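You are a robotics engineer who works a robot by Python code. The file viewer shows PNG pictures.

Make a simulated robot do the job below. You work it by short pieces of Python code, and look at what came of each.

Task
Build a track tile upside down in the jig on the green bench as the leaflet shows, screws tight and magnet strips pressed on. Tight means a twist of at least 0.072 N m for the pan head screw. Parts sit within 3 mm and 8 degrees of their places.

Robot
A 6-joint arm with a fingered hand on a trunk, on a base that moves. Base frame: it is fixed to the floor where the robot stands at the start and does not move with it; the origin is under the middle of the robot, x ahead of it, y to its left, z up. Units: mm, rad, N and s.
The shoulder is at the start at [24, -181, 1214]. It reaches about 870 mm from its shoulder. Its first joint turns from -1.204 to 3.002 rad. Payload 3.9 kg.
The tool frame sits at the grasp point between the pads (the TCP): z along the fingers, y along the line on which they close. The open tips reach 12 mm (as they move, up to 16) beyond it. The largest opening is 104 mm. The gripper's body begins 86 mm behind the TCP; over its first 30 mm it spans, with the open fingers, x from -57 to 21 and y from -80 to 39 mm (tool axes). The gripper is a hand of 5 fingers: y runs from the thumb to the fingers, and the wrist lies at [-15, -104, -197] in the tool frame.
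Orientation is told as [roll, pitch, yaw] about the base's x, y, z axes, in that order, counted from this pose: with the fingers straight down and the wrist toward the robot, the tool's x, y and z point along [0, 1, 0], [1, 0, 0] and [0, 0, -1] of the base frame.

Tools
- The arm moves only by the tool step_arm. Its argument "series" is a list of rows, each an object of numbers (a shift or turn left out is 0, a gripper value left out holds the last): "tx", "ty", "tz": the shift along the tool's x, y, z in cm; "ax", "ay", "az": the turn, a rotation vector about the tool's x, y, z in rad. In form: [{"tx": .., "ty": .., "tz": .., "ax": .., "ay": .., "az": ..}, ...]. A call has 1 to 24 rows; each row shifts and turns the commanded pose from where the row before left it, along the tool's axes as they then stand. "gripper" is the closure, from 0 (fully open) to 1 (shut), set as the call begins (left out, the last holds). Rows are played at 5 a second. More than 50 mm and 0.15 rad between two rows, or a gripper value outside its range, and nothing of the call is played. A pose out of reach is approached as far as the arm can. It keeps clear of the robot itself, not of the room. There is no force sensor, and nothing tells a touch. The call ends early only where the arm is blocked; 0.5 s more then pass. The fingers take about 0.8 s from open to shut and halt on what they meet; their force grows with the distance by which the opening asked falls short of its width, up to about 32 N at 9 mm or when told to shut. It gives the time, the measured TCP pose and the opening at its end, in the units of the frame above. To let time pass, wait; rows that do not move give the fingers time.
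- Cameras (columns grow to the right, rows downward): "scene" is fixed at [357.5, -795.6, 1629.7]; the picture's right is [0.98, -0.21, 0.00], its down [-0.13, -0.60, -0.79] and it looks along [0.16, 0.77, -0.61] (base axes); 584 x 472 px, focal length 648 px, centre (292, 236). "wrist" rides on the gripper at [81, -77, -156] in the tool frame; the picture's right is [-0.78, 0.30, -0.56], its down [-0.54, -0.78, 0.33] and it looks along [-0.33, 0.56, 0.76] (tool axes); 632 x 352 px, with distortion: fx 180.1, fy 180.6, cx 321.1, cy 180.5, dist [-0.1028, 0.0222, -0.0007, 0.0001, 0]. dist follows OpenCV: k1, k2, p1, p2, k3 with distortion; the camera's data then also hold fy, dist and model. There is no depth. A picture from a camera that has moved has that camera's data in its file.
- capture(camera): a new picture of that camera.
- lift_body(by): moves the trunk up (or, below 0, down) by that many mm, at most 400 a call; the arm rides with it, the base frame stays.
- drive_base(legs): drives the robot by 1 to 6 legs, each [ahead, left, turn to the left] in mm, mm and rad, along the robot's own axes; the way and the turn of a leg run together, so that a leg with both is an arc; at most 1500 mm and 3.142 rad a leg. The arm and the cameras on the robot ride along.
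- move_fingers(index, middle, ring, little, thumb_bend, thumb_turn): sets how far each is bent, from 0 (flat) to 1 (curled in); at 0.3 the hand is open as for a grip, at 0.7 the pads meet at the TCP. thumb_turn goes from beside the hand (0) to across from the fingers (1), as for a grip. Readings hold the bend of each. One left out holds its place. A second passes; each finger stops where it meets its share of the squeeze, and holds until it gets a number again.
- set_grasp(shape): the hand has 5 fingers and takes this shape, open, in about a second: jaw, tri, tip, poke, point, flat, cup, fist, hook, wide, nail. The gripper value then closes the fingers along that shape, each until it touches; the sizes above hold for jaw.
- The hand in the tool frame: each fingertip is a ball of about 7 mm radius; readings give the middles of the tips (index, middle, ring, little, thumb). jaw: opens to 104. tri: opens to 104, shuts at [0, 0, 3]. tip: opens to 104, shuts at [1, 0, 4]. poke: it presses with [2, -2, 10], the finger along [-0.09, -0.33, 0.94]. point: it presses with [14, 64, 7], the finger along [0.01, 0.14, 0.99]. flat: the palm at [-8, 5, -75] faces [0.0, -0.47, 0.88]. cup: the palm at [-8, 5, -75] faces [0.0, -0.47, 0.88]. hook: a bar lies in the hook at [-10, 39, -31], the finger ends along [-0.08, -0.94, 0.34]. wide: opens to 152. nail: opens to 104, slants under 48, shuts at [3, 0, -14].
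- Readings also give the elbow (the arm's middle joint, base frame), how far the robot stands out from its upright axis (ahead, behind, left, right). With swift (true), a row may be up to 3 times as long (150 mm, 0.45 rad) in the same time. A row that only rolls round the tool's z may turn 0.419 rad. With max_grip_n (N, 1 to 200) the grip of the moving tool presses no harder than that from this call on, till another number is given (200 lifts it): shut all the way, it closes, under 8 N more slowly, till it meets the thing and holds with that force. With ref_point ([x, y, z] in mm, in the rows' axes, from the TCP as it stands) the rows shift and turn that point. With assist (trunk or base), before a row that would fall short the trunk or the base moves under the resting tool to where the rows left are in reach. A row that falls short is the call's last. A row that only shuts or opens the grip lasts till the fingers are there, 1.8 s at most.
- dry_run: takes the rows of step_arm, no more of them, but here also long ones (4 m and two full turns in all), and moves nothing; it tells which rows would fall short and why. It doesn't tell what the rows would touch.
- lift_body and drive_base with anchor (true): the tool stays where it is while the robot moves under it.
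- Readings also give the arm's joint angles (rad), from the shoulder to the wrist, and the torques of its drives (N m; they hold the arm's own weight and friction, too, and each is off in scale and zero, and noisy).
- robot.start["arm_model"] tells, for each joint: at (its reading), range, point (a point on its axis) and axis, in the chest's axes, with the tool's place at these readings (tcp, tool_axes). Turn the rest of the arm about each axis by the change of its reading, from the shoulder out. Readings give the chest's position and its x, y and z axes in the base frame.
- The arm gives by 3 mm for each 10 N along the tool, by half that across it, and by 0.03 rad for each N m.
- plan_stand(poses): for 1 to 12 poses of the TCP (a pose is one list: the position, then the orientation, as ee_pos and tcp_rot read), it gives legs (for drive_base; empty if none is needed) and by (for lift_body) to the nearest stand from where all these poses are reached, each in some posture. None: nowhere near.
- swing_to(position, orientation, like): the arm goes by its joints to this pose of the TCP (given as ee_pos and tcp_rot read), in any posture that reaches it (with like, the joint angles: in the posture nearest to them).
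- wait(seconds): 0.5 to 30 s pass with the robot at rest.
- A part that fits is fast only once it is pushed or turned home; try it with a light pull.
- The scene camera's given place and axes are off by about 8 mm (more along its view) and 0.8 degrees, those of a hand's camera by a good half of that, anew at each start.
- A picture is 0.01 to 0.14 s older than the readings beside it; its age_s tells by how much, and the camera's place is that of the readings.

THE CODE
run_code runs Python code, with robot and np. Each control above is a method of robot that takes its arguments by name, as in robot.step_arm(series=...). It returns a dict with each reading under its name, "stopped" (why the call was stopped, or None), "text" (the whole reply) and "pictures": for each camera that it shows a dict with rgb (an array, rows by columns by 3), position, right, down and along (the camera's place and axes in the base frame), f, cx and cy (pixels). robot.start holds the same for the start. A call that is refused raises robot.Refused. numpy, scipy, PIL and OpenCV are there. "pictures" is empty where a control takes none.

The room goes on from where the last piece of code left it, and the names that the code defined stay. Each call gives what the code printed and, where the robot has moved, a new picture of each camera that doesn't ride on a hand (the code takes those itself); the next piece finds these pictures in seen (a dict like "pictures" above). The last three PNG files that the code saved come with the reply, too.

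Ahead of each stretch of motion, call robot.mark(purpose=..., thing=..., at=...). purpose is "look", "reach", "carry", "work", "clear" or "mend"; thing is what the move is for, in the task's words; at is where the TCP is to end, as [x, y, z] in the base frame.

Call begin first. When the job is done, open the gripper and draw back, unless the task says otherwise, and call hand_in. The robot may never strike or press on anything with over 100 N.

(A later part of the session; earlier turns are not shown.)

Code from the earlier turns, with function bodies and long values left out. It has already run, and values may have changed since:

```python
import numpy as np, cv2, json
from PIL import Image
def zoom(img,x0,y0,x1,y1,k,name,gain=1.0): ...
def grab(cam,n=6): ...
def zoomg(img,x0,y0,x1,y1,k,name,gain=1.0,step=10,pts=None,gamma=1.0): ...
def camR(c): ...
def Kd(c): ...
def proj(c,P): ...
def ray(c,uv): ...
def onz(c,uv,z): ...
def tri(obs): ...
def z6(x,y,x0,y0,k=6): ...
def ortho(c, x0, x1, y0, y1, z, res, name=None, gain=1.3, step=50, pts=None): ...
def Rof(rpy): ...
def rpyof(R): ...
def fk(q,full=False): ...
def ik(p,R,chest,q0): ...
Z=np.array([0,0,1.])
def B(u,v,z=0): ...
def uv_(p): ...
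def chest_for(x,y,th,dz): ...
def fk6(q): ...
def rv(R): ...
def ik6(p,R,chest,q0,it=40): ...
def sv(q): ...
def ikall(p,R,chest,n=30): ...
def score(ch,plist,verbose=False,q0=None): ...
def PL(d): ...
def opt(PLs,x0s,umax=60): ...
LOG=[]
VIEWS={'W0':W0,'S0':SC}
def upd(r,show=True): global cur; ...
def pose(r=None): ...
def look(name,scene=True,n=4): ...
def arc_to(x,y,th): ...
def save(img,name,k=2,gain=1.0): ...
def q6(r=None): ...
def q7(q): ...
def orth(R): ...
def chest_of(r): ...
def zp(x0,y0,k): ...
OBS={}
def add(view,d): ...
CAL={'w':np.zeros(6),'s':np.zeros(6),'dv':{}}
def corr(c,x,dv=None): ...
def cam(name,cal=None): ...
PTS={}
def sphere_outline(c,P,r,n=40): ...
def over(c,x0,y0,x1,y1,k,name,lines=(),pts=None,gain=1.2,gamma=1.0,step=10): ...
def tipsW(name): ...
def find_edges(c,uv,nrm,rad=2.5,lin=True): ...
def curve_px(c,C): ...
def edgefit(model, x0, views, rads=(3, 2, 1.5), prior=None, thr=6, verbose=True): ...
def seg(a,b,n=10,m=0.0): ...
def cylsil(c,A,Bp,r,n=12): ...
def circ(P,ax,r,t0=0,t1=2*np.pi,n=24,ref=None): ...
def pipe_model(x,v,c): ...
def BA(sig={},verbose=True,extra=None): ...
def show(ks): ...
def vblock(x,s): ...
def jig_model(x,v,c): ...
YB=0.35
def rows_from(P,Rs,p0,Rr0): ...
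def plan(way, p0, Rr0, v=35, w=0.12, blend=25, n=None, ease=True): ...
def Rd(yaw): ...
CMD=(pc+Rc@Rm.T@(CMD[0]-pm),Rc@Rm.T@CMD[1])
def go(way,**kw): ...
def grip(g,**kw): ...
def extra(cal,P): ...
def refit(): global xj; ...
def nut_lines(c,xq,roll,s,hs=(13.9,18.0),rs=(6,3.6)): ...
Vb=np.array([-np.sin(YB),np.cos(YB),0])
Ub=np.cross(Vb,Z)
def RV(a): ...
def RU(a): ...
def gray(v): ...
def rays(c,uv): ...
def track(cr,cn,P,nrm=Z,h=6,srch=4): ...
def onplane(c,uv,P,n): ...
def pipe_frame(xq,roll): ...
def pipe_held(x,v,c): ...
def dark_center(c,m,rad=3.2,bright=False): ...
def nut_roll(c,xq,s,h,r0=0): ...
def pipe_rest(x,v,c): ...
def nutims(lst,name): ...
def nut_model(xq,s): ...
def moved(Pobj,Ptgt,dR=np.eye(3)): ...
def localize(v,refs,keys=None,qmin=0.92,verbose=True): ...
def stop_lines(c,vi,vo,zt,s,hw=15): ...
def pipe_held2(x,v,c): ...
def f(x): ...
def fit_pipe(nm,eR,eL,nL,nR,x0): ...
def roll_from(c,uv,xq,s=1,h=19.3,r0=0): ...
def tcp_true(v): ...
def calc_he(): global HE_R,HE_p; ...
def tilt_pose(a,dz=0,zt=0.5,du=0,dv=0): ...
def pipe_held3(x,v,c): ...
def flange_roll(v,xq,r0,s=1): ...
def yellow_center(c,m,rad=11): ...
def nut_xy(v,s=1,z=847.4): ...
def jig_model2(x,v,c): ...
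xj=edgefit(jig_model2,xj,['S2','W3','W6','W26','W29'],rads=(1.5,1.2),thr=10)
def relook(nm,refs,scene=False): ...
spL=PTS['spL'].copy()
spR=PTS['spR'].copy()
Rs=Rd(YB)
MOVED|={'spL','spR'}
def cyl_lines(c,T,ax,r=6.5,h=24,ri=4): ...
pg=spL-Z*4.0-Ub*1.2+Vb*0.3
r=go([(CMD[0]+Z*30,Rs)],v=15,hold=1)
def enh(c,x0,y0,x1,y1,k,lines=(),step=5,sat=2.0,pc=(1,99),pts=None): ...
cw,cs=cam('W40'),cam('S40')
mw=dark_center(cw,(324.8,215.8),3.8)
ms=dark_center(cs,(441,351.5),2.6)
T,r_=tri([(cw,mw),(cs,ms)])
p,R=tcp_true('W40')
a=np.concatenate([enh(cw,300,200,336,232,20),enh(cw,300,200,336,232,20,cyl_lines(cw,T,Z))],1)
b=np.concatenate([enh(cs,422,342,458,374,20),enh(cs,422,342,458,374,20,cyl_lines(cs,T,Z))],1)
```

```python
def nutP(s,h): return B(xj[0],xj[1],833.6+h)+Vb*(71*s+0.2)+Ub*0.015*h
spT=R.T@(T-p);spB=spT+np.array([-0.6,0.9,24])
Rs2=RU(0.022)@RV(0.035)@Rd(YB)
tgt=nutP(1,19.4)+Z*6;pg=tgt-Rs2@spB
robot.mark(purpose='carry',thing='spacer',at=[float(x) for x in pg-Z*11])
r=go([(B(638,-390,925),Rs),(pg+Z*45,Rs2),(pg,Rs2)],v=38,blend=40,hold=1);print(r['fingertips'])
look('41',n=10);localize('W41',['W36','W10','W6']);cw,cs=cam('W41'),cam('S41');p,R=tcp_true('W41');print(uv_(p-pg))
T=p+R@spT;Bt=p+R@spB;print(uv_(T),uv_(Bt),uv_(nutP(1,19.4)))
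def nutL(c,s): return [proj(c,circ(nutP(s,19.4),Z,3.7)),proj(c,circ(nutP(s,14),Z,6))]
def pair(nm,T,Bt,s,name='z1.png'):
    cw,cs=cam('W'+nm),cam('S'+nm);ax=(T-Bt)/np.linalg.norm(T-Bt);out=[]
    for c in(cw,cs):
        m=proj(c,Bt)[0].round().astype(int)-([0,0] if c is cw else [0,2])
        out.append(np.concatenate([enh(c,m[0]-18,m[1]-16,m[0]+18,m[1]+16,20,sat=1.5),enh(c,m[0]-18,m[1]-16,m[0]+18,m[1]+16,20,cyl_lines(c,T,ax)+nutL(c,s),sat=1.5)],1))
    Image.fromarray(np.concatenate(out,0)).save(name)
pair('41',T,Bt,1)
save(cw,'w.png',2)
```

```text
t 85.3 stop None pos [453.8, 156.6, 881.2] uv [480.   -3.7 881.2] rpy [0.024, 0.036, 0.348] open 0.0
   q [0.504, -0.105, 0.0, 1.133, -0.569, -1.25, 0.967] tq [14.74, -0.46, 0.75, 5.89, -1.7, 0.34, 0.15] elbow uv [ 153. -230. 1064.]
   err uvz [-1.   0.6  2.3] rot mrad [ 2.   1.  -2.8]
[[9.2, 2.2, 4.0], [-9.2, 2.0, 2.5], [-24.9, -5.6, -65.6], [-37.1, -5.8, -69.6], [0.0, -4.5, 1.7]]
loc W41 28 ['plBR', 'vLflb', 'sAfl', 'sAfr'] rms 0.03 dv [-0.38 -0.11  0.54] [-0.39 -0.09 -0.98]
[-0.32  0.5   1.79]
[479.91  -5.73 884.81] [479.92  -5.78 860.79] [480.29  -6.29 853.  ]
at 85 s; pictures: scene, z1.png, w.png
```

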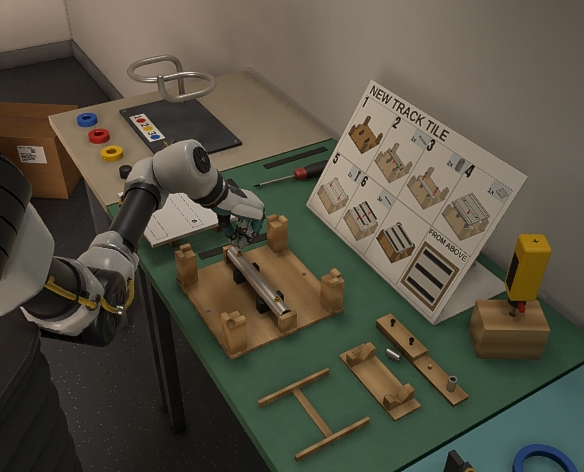

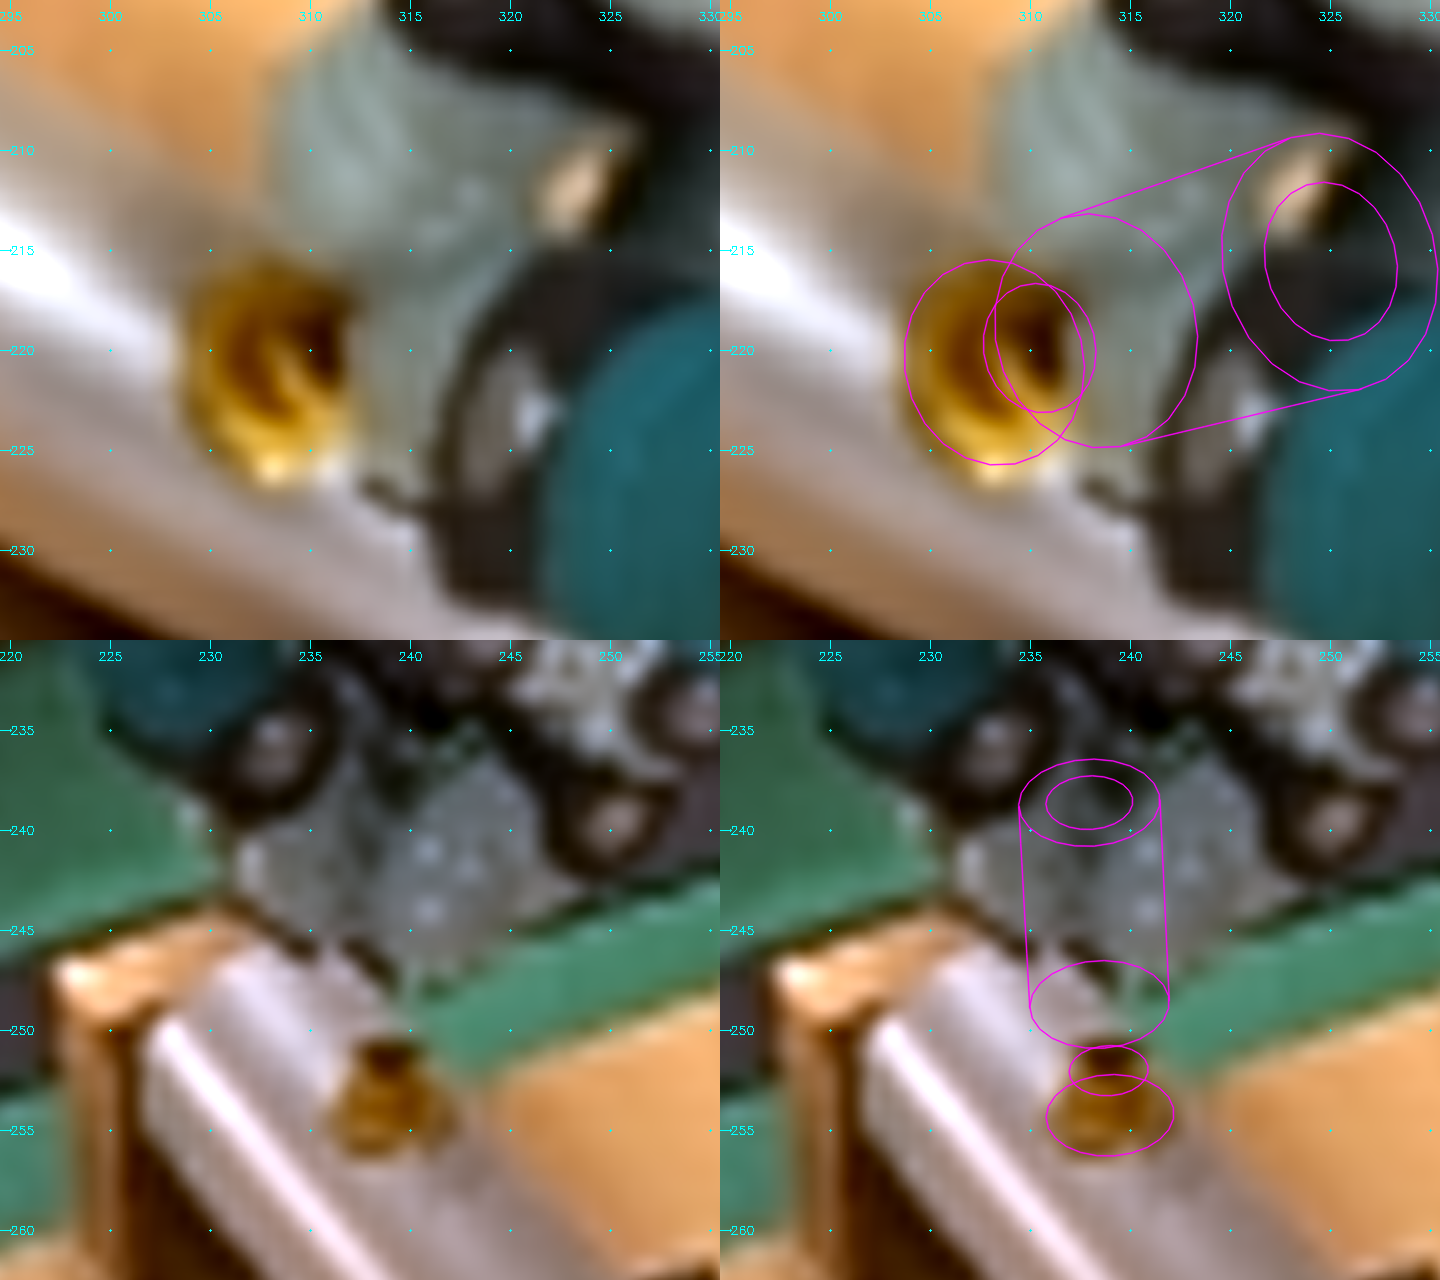

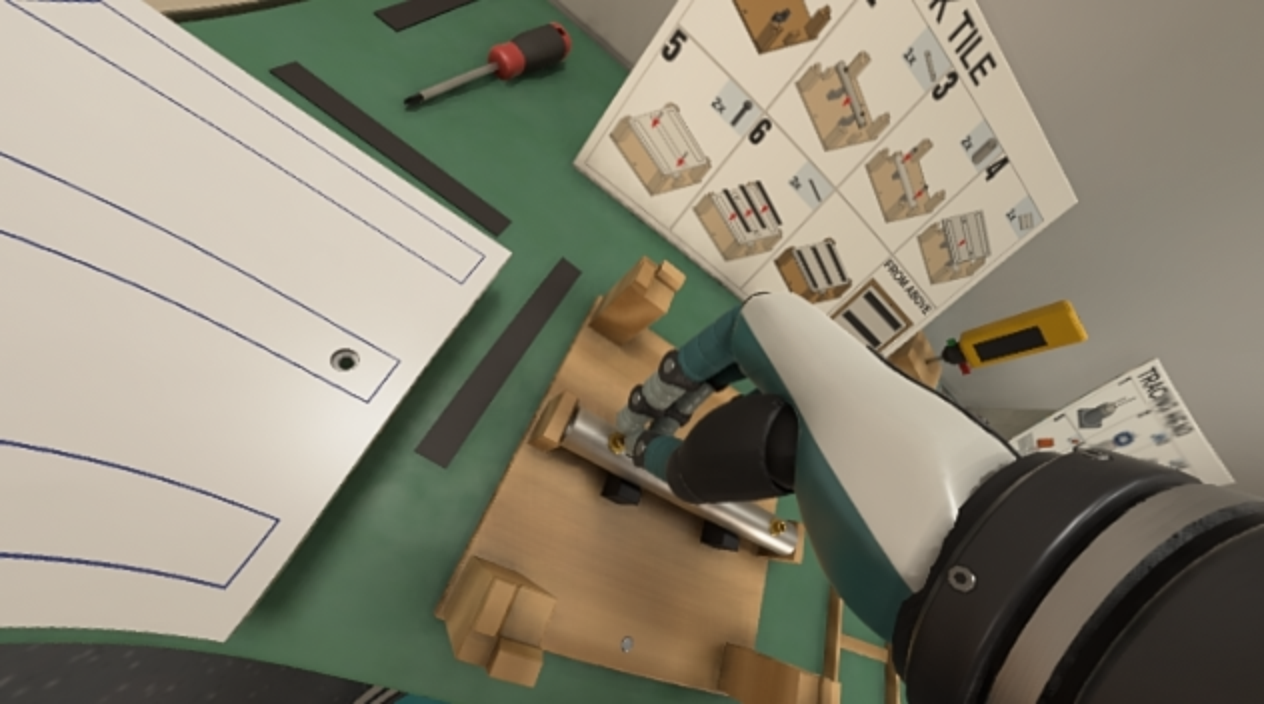

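```python
cs=cam('S41');Image.fromarray(enh(cs,360,305,470,410,12,step=10,sat=1.0)).save('z1.png')
print(uv_(onz(cs,(393,354),808.5)))
for L in LOG[-6:]: print(L['time'],L['opening'],L['fingertips'],L['bend'])
```

```text
[ 605.76 -322.56  808.5 ]
72.7 40.8 [[9.5, 28.0, 4.5], [-8.0, 27.0, 3.3], [-24.3, -6.4, -57.7], [-35.9, -6.9, -62.6], [-0.6, -28.3, 3.9]] [0.55, 0.55, 0.97, 0.97, 0.54, 1.0]
77.1 31.7 [[8.6, 23.0, 4.3], [-7.6, 23.2, 3.9], [-25.1, -7.5, -56.4], [-36.1, -8.3, -61.3], [-0.1, -24.0, 2.6]] [0.58, 0.58, 0.95, 0.96, 0.57, 1.0]
78.4 26.7 [[9.1, 20.2, 3.7], [-8.4, 19.2, 3.0], [-25.1, -6.7, -54.9], [-36.6, -8.1, -62.9], [-0.7, -19.8, 3.7]] [0.6, 0.61, 0.95, 0.96, 0.59, 1.0]
80.2 6.7 [[9.2, 7.1, 4.8], [-7.9, 8.8, 4.0], [-25.0, -6.7, -58.7], [-35.8, -7.5, -64.6], [0.6, -11.4, 1.9]] [0.69, 0.68, 0.98, 0.99, 0.66, 1.0]
81.3 6.6 [[8.7, 6.1, 4.5], [-8.7, 9.1, 4.3], [-25.4, -6.0, -65.8], [-37.1, -5.8, -69.6], [0.6, -11.4, 1.9]] [0.7, 0.69, 1.0, 1.0, 0.66, 1.0]
85.3 0.0 [[9.2, 2.2, 4.0], [-9.2, 2.0, 2.5], [-24.9, -5.6, -65.6], [-37.1, -5.8, -69.6], [0.0, -4.5, 1.7]] [0.71, 0.71, 1.0, 1.0, 0.7, 1.0]
at 85 s; pictures: z1.png
```

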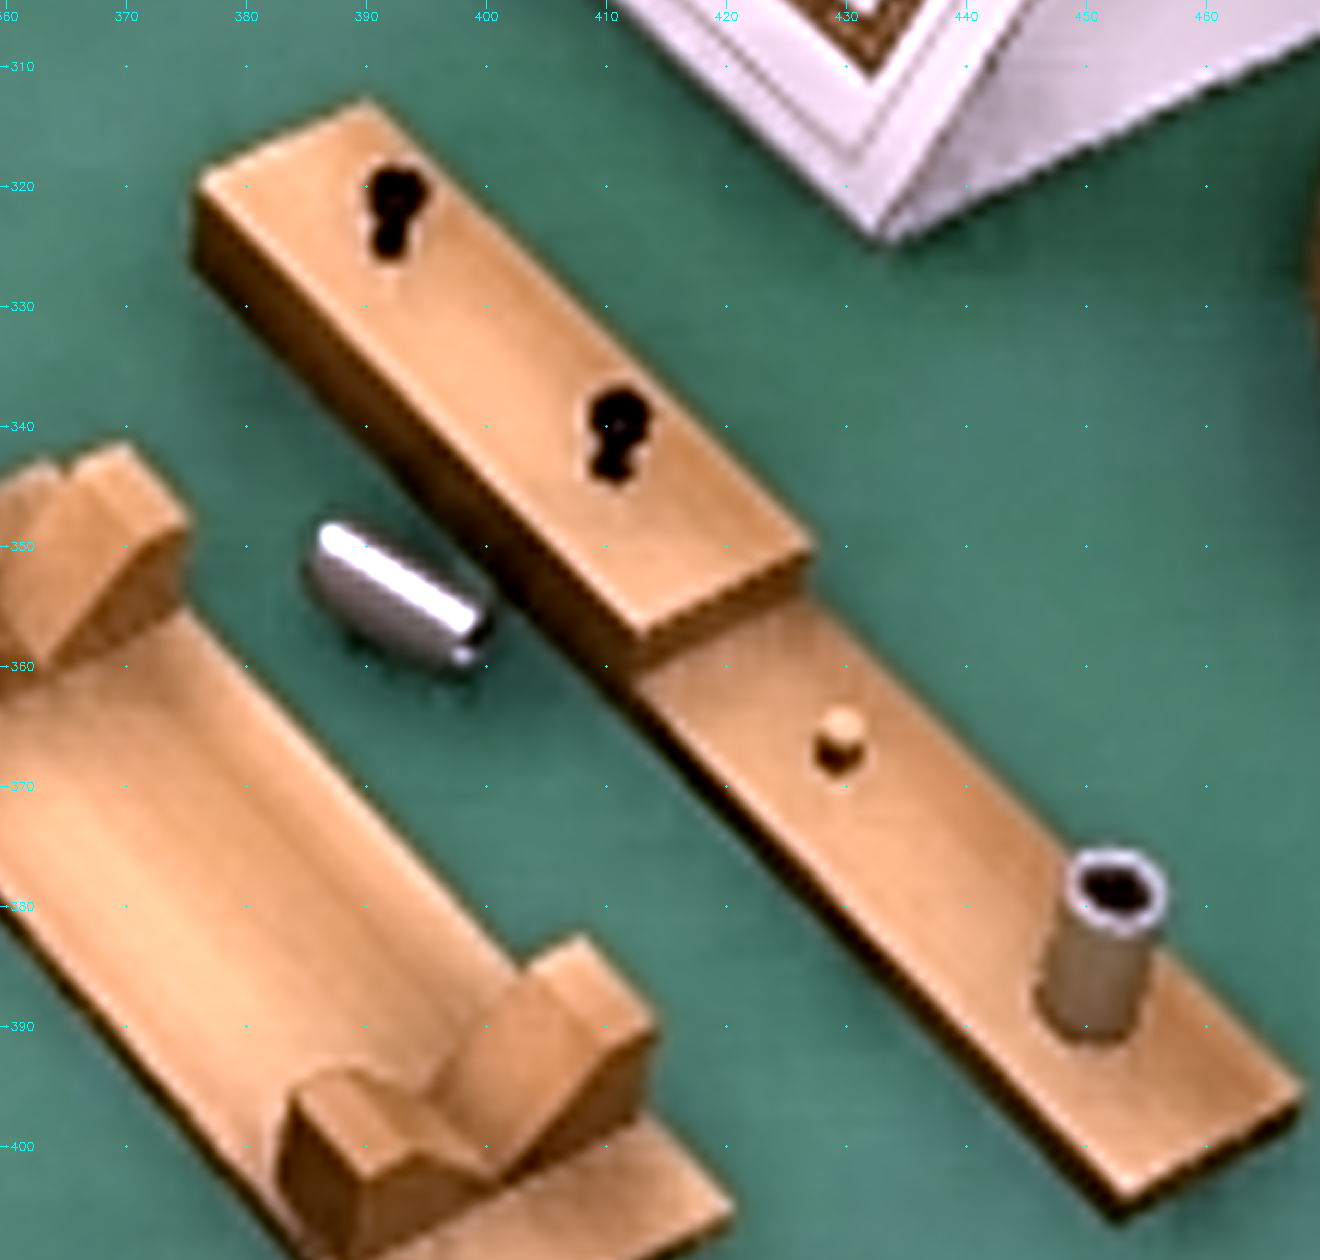

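```python
robot.mark(purpose='reach',thing='spacer',at=[float(x) for x in spR-Z*6])
Rs=Rd(YB)
r=go([(CMD[0]+Z*45,CMD[1]),(spR+Z*85,Rs),(spR+Z*20-Ub*0.5+Vb*0.6,Rs)],v=38,blend=40,hold=1,gripper=0.76)
look('42');localize('W42',['W37','W7']);cw=cam('W42');p,R=tcp_true('W42');e=p-CMD[0];print(uv_(e))
over(cw,200,150,380,270,7,'z1.png',cyl_lines(cw,spR,Z))
pg=spR-Z*6.3-Ub*0.6+Vb*0.0
r=go([(pg-e*[1,1,0],Rs)],v=14,hold=1,gripper=0.8)
relook('43',['W42','W37']);p,R=tcp_true('W43');print('spacer top in tool',R.T@(spR-p),r['fingertips'])
cw=cam('W43');Image.fromarray(enh(cw,295,185,355,245,12,cyl_lines(cw,spR,Z),sat=1)).save('z2.png')
```

```text
t 89.6 stop None pos [744.4, -188.2, 852.6] uv [ 639.  -425.7  852.6] rpy [0.006, 0.004, 0.35] open 24.2
   q [-0.15, 0.894, 0.0, 1.337, 0.405, -0.812, 0.942] tq [5.69, 22.69, 0.9, 2.78, -1.56, 0.35, 0.19] elbow uv [ 254. -561. 1130.]
   err uvz [-0.2 -1.2 -0.7] rot mrad [ 6.   4.1 -0. ]
loc W42 10 ['hole', 'blkFL', 'rkFL', 'rkBL', 'rkBR'] rms 0.15 dv [-0.46  0.4  -0.71] [ 0.25  0.52 -0.18]
[-1.   -0.24 -0.14]
t 90.8 stop None pos [743.7, -188.3, 825.7] uv [ 638.3 -425.5  825.7] rpy [0.006, 0.005, 0.35] open 20.7
   q [-0.086, 0.817, 0.0, 1.23, 0.365, -0.763, 0.874] tq [6.28, 21.16, 1.12, 2.91, -1.45, 0.49, 0.16] elbow uv [ 251. -542. 1110.]
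   err uvz [-1.8 -0.7 -1.3] rot mrad [ 5.9  5.1 -0. ]
spacer top in tool [ 0.56  1.   -8.39] [[8.1, 18.0, 4.6], [-9.6, 17.0, 4.4], [-25.2, -7.0, -55.6], [-35.9, -8.0, -61.8], [0.2, -17.5, 2.4]]
at 91 s; pictures: scene, z1.png, z2.png
```

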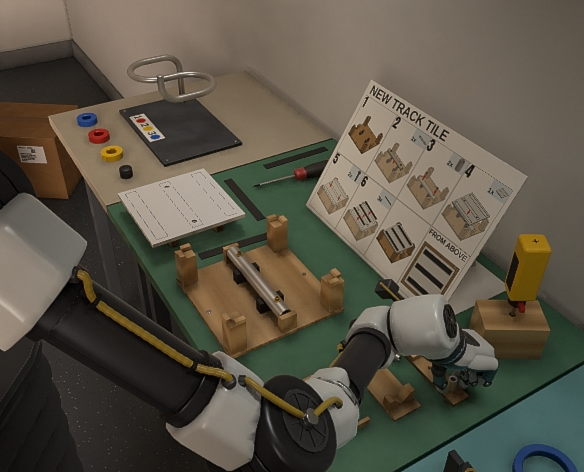

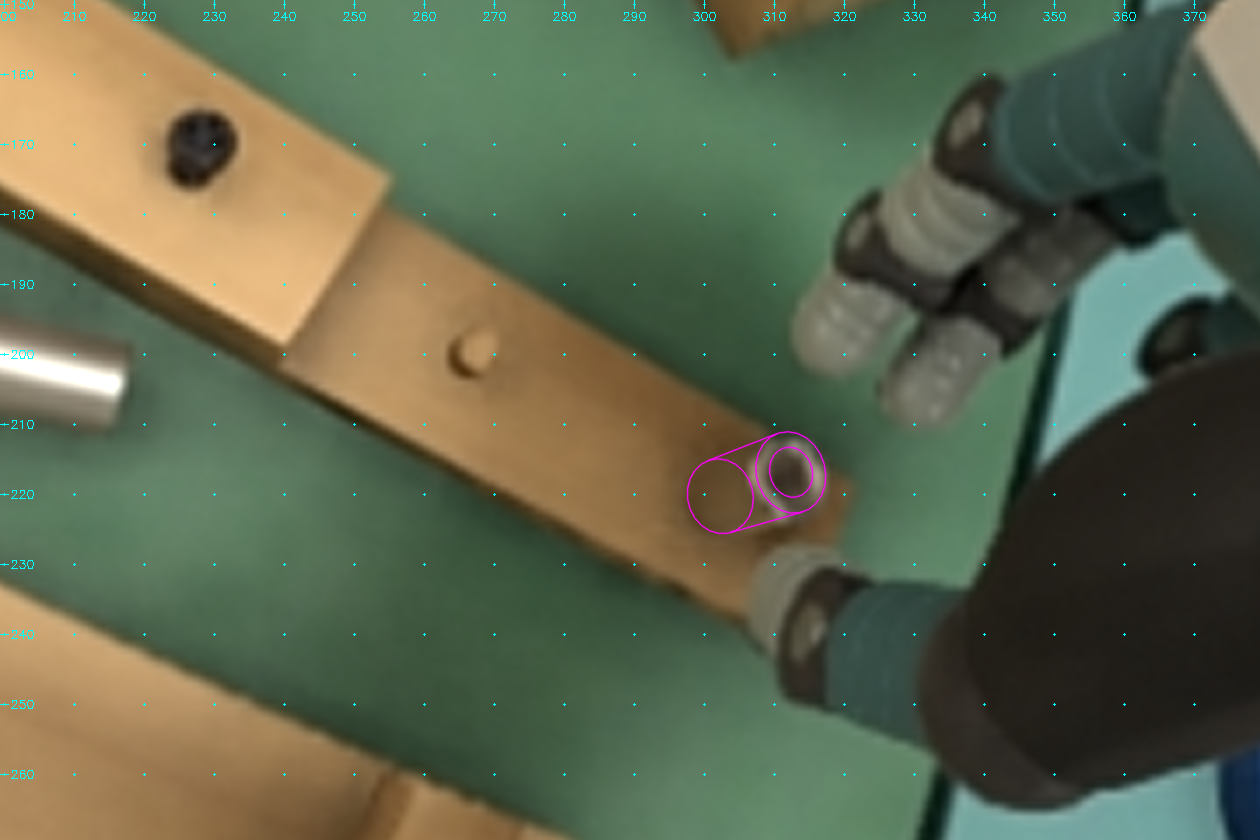

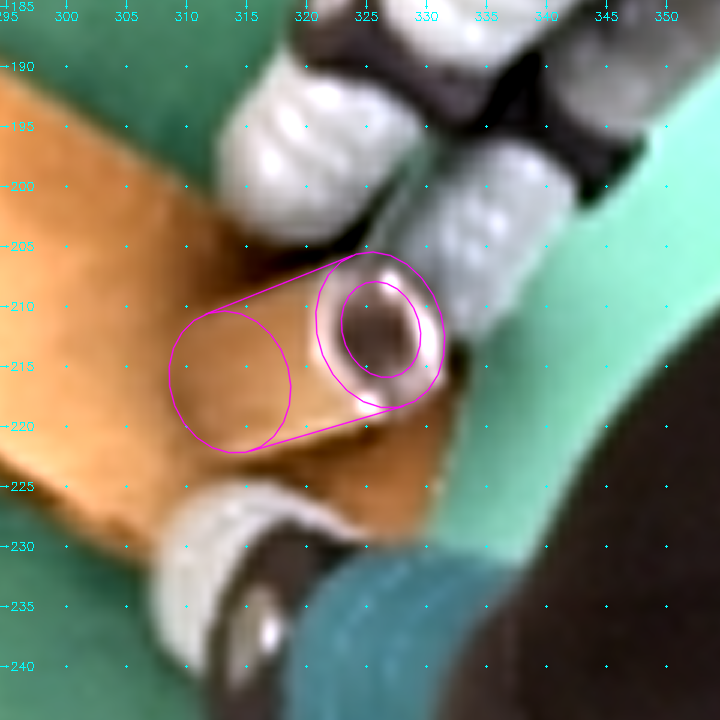

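```python
r=grip(0.94,max_grip_n=8)
relook('44',['W42','W37'],True)
r=go([(CMD[0]+Z*4,Rs)],n=2,hold=5,ease=False);print(r['fingertips'])
relook('45',['W42','W37'],True)
a=[];b=[]
for nm in('44','45'):
    cw,cs=cam('W'+nm),cam('S'+nm)
    mw=dark_center(cw,(326,213),3.8);ms=dark_center(cs,proj(cs,spR+(Z*4 if nm=='45' else 0))[0],2.6);T,r_=tri([(cw,mw),(cs,ms)]);p,R=tcp_true('W'+nm);print(mw,ms,uv_(T),r_,R.T@(T-p))
    a.append(enh(cw,300,195,345,235,16,sat=1.2));b.append(enh(cs,430,360,475,400,16,sat=1.2))
Image.fromarray(np.concatenate([np.concatenate(a,1),np.concatenate(b,1)],0)).save('z1.png')
```

```text
t 92.2 stop None pos [743.5, -188.3, 825.7] uv [ 638.1 -425.5  825.7] rpy [0.006, 0.005, 0.35] open 8.0
   q [-0.087, 0.817, 0.0, 1.232, 0.363, -0.763, 0.876] tq [6.59, 21.45, 0.92, 2.87, -1.49, 0.47, 0.18] elbow uv [ 251. -542. 1110.]
   tips [[8.9, 11.4, 4.3], [-10.1, 8.1, 3.0], [-25.3, -7.2, -61.0], [-35.5, -6.8, -65.8], [0.6, -8.6, 2.0]] [0.66, 0.7, 0.99, 1.0, 0.68, 1.0]
t 94.1 stop None pos [745.1, -188.0, 830.9] uv [ 639.8 -425.7  830.9] rpy [0.006, 0.004, 0.35] open 5.8
   q [-0.093, 0.829, 0.0, 1.248, 0.37, -0.773, 0.881] tq [6.1, 21.44, 0.89, 3.17, -1.46, 0.42, 0.16] elbow uv [ 250. -547. 1115.]
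   err uvz [-0.4 -0.9 -0.1] rot mrad [ 6.   4.1 -0. ]
[[7.8, 12.4, 3.7], [-9.0, 8.8, 3.7], [-26.2, -5.0, -63.7], [-36.8, -7.8, -68.1], [-0.4, -9.6, 3.5]]
[326.01 210.85] [451.83 378.03] [ 639.78 -424.09  833.55] [array([-0.25,  0.3 ]), array([ 0.2 , -0.15])] [ 1.46  1.3  -8.61]
[325.37 211.74] [451.62 376.1 ] [ 639.36 -423.41  837.99] [array([-0.47,  0.56]), array([ 0.38, -0.27])] [ 1.47  0.21 -7.68]
at 94 s; pictures: scene, z1.png
```

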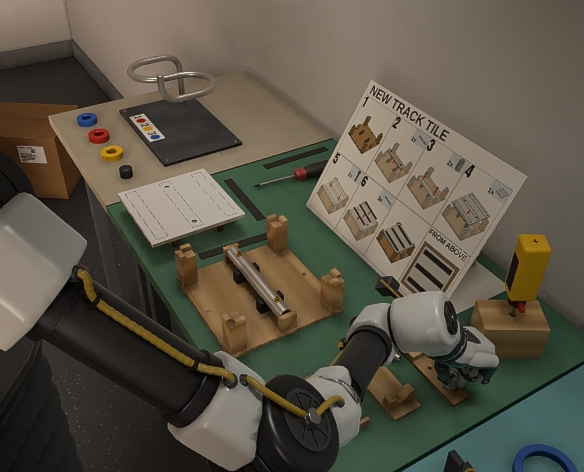

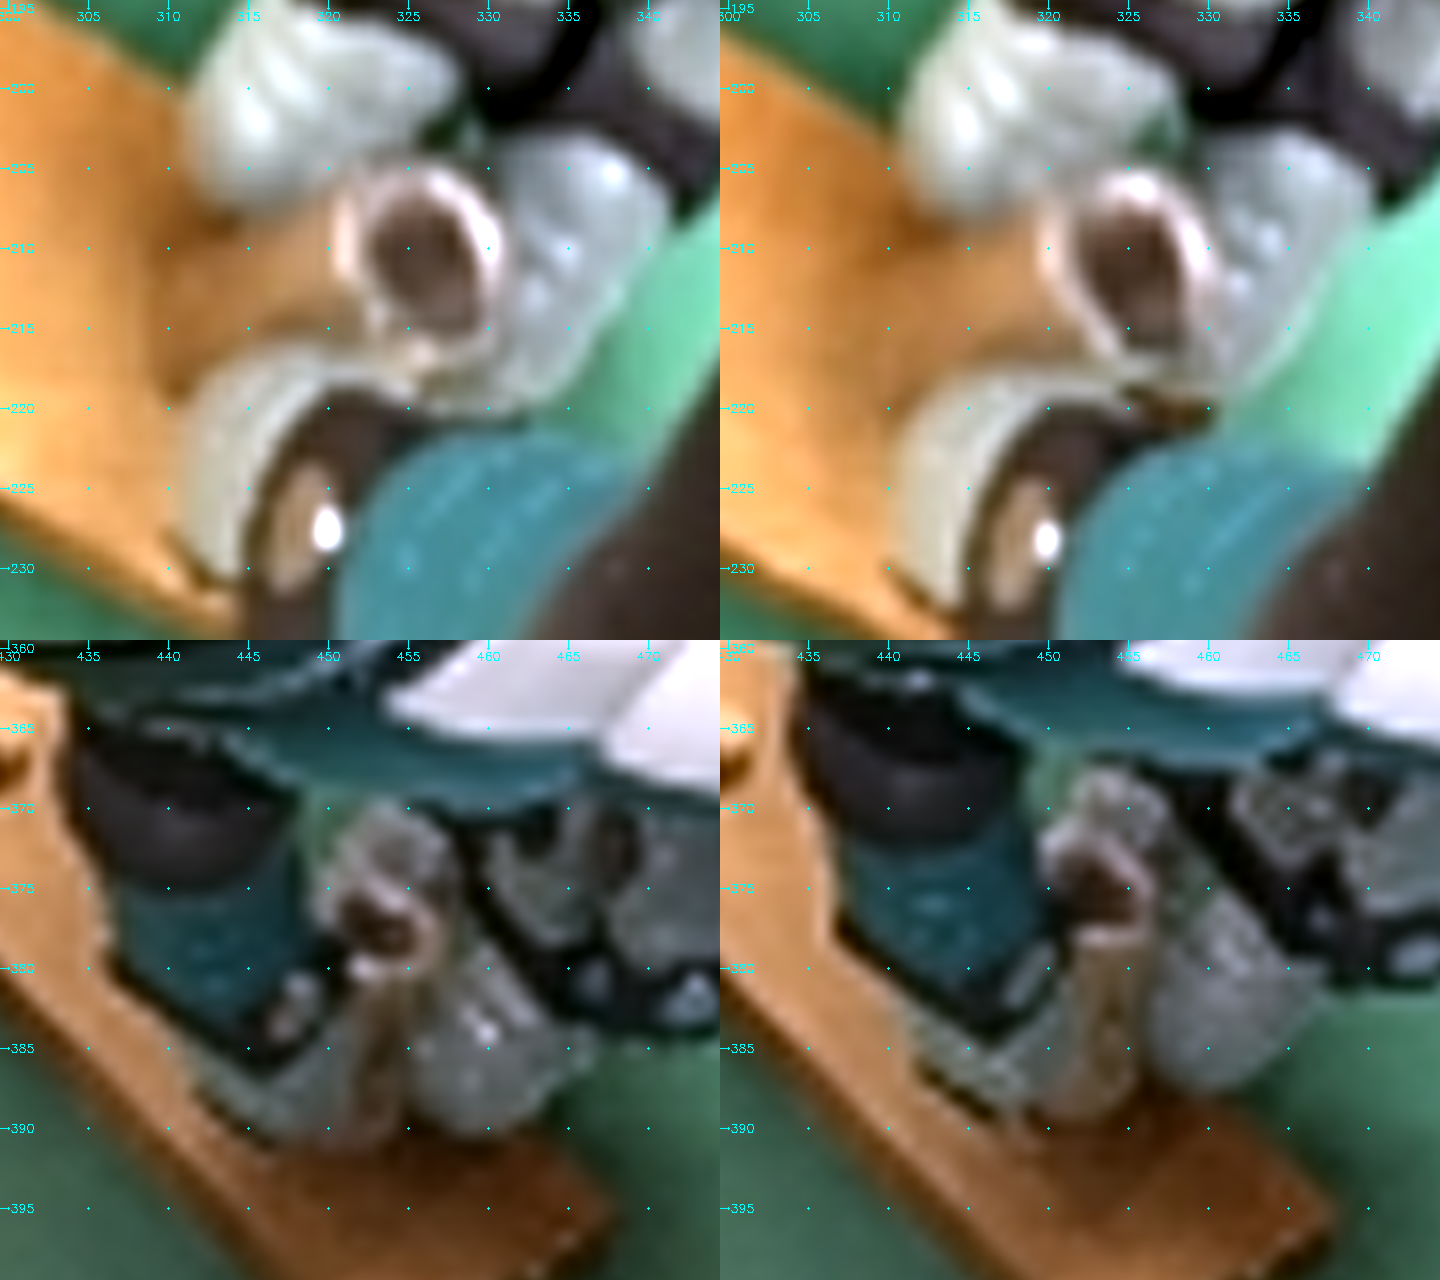

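```python
r=go([(CMD[0]+Z*10,Rs)],n=2,hold=0,ease=False);print(r['fingertips'])
relook('46',['W42','W37'],True)
r=upd(robot.wait(seconds=1.5));print(r['fingertips'])
relook('47',['W42','W37'],True)
a=[];b=[]
for nm in('46','47'):
    cw,cs=cam('W'+nm),cam('S'+nm)
    mw=dark_center(cw,(325.5,212),3.8);ms=dark_center(cs,proj(cs,spR+Z*14)[0],2.2);T,r_=tri([(cw,mw),(cs,ms)]);p,R=tcp_true('W'+nm);print(mw,ms,uv_(T),r_,R.T@(T-p))
    a.append(enh(cw,300,195,345,235,16,sat=1.2));b.append(enh(cs,430,355,475,395,16,sat=1.2))
Image.fromarray(np.concatenate([np.concatenate(a,1),np.concatenate(b,1)],0)).save('z1.png')
```

```text
t 95.1 stop None pos [744.8, -186.7, 839.5] uv [ 639.9 -424.4  839.5] rpy [0.006, 0.005, 0.35] open 6.5
   q [-0.108, 0.852, 0.0, 1.279, 0.384, -0.791, 0.899] tq [6.36, 22.19, 0.82, 2.74, -1.43, 0.46, 0.15] elbow uv [ 252. -547. 1118.]
   err uvz [-0.2  0.5 -1.5] rot mrad [ 5.9  5.1 -0. ]
[[8.9, 11.9, 4.2], [-9.1, 8.7, 3.1], [-25.3, -5.8, -61.2], [-36.4, -7.5, -66.4], [-0.4, -9.6, 3.5]]
t 96.6 stop None pos [745.0, -186.7, 839.8] uv [ 640.1 -424.5  839.8] rpy [0.006, 0.004, 0.35] open 6.5
   q [-0.108, 0.852, 0.0, 1.279, 0.386, -0.791, 0.899] tq [6.31, 21.45, 0.98, 3.02, -1.55, 0.43, 0.18] elbow uv [ 251. -551. 1118.]
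[[8.9, 11.9, 4.2], [-7.5, 8.9, 3.7], [-25.3, -5.8, -61.2], [-36.4, -7.5, -66.4], [0.1, -11.4, 3.3]]
[325.1 211.4] [452.79 372.71] [ 640.87 -423.19  845.33] [array([-0.79,  0.94]), array([ 0.65, -0.45])] [ 1.28  0.6  -6.2 ]
[325.21 212.08] [453.6  371.24] [ 640.77 -423.08  847.66] [array([ 0.02, -0.02]), array([-0.01,  0.01])] [ 1.53  0.31 -8.28]
at 97 s; pictures: scene, z1.png
```

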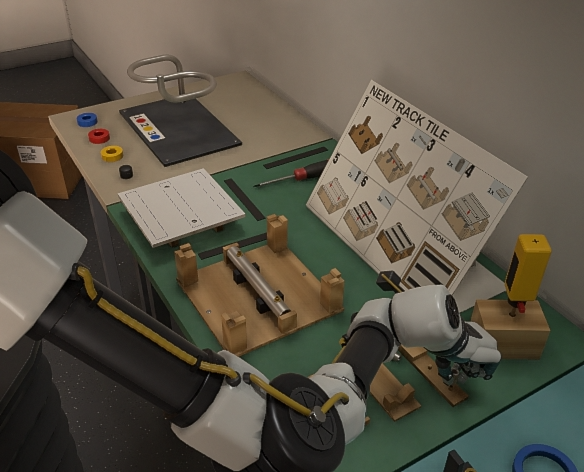

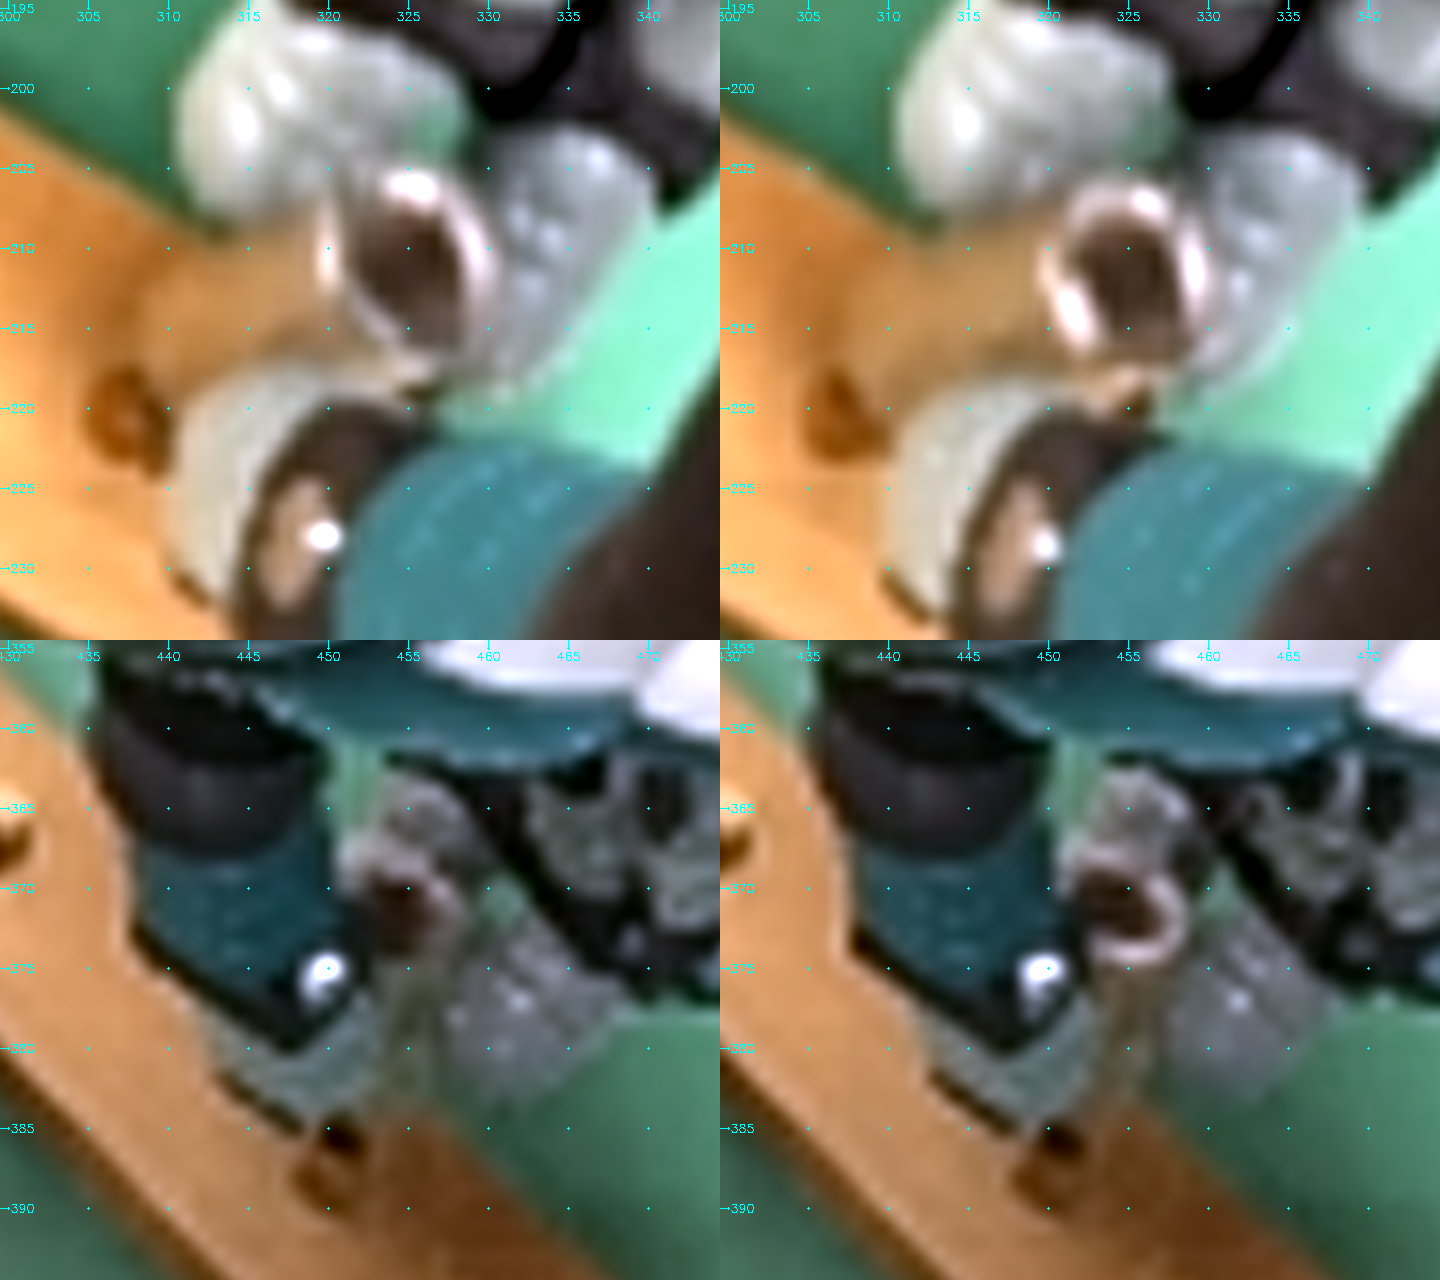

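```python
spT=np.array([1.5,0.3,-8.2]);spB=spT+np.array([-0.6,0.6,24])
Rs2=RU(0.015)@RV(0.02)@Rd(YB)
tgt=nutP(1,19.4)+Z*6;pg=tgt-Rs2@spB
robot.mark(purpose='carry',thing='spacer',at=[float(x) for x in pg-Z*11])
r=go([(B(636,-420,912),Rs),(pg+Z*38,Rs2),(pg,Rs2)],v=30,blend=35,hold=1);print(r['fingertips'])
look('48',n=10);localize('W48',['W41','W36','W10']);cw,cs=cam('W48'),cam('S48');p,R=tcp_true('W48');print(uv_(p-pg))
mw=dark_center(cw,(325.3,212.3),3.8);T=p+R@spT;ms=dark_center(cs,proj(cs,T)[0],2.2);T2,r_=tri([(cw,mw),(cs,ms)]);print(mw,R.T@(T2-p),r_)
Bt=p+R@spB;print(uv_(T),uv_(Bt),uv_(nutP(1,19.4)))
pair('48',T,Bt,1)
```

```text
t 102.3 stop None pos [455.3, 156.9, 872.8] uv [481.6  -3.9 872.8] rpy [0.013, 0.018, 0.349] open 6.6
   q [0.499, -0.106, 0.0, 1.11, -0.597, -1.22, 0.984] tq [15.12, 0.03, 0.95, 5.8, -1.81, 0.37, 0.15] elbow uv [ 154. -230. 1061.]
   err uvz [ 1.8  3.5 -2. ] rot mrad [-2.  -2.  -1.3]
[[8.9, 11.9, 4.2], [-9.0, 9.0, 4.5], [-25.0, -7.5, -60.1], [-35.3, -8.3, -64.9], [-0.4, -10.1, 2.6]]
loc W48 28 ['plBR', 'vLflb', 'sAfl', 'sAfr'] rms 0.03 dv [ 0.52 -0.22  0.76] [ 1.24 -0.07 -1.1 ]
[ 1.34  3.   -0.63]
[325.43 211.99] [ 0.47  1.44 -6.79] [array([ 0.08, -0.12]), array([-0.06,  0.05])]
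[481.51  -3.04 882.39] [481.61  -3.31 858.37] [480.29  -6.29 853.  ]
at 102 s; pictures: scene, z1.png
```

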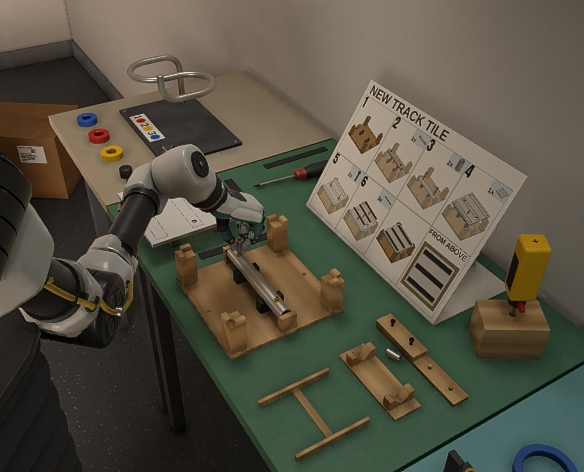

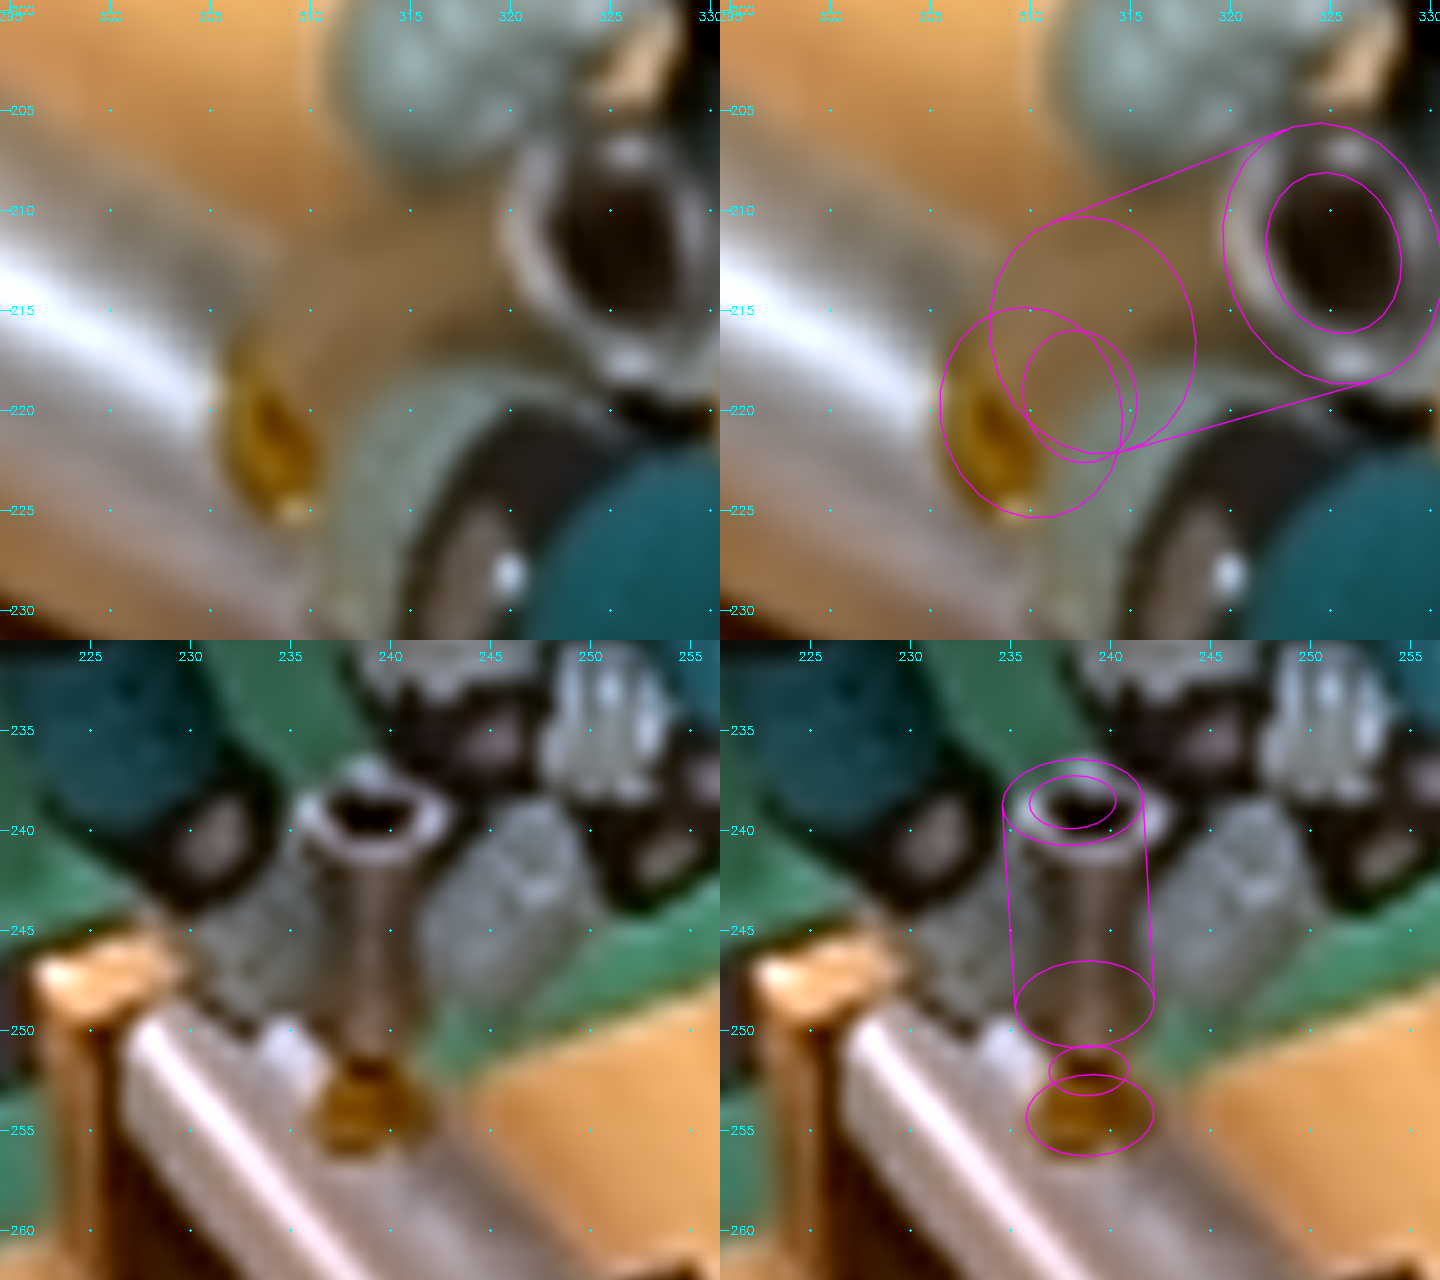

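```python
spT=np.array([0.47,1.44,-6.8]);spB=np.array([-0.1,1.15,17.2])
Rs2=RU(0.02)@RV(-0.008)@Rd(YB)
def sp_meas(nm,s,refs=('W48','W41','W36')):
    CAL['dv'].pop('W'+nm,None);[o.pop('W'+nm,None) for o in OBS.values()]
    look(nm,n=8);localize('W'+nm,list(refs),verbose=False);cw,cs=cam('W'+nm),cam('S'+nm);p,R=tcp_true('W'+nm)
    T=p+R@spT;mw=dark_center(cw,proj(cw,T)[0],3.8);ms=dark_center(cs,proj(cs,T)[0],2.2);T2,r_=tri([(cw,mw),(cs,ms)])
    Bt=p+R@spB;print('track',uv_(p-CMD[0]),'top in tool',R.T@(T2-p),mw,'top-nut',uv_(T2-nutP(s,38)),'bottom-collar',uv_(Bt-nutP(s,19.4)))
    return T,Bt
pg=nutP(1,19.4)+Z*2.5-Rs2@spB
r=go([(pg,Rs2)],n=2,hold=2,ease=False)
T,Bt=sp_meas('49',1);pair('49',T,Bt,1)
```

```text
t 103.6 stop None pos [453.8, 155.5, 872.4] uv [479.7  -4.7 872.4] rpy [0.02, -0.009, 0.348] open 6.6
   q [0.476, -0.113, 0.0, 1.121, -0.628, -1.192, 1.004] tq [14.76, -0.3, 0.79, 5.62, -1.75, 0.36, 0.18] elbow uv [ 142. -233. 1059.]
   err uvz [ 0.7  1.8 -0.3] rot mrad [ 0.  -1.  -1.8]
track [ 1.09  1.22 -1.05] top in tool [ 0.98  2.63 -7.56] [325.09 211.78] top-nut [2.08 1.8  7.64] bottom-collar [1.11 1.23 1.45]
at 104 s; pictures: scene, z1.png
```

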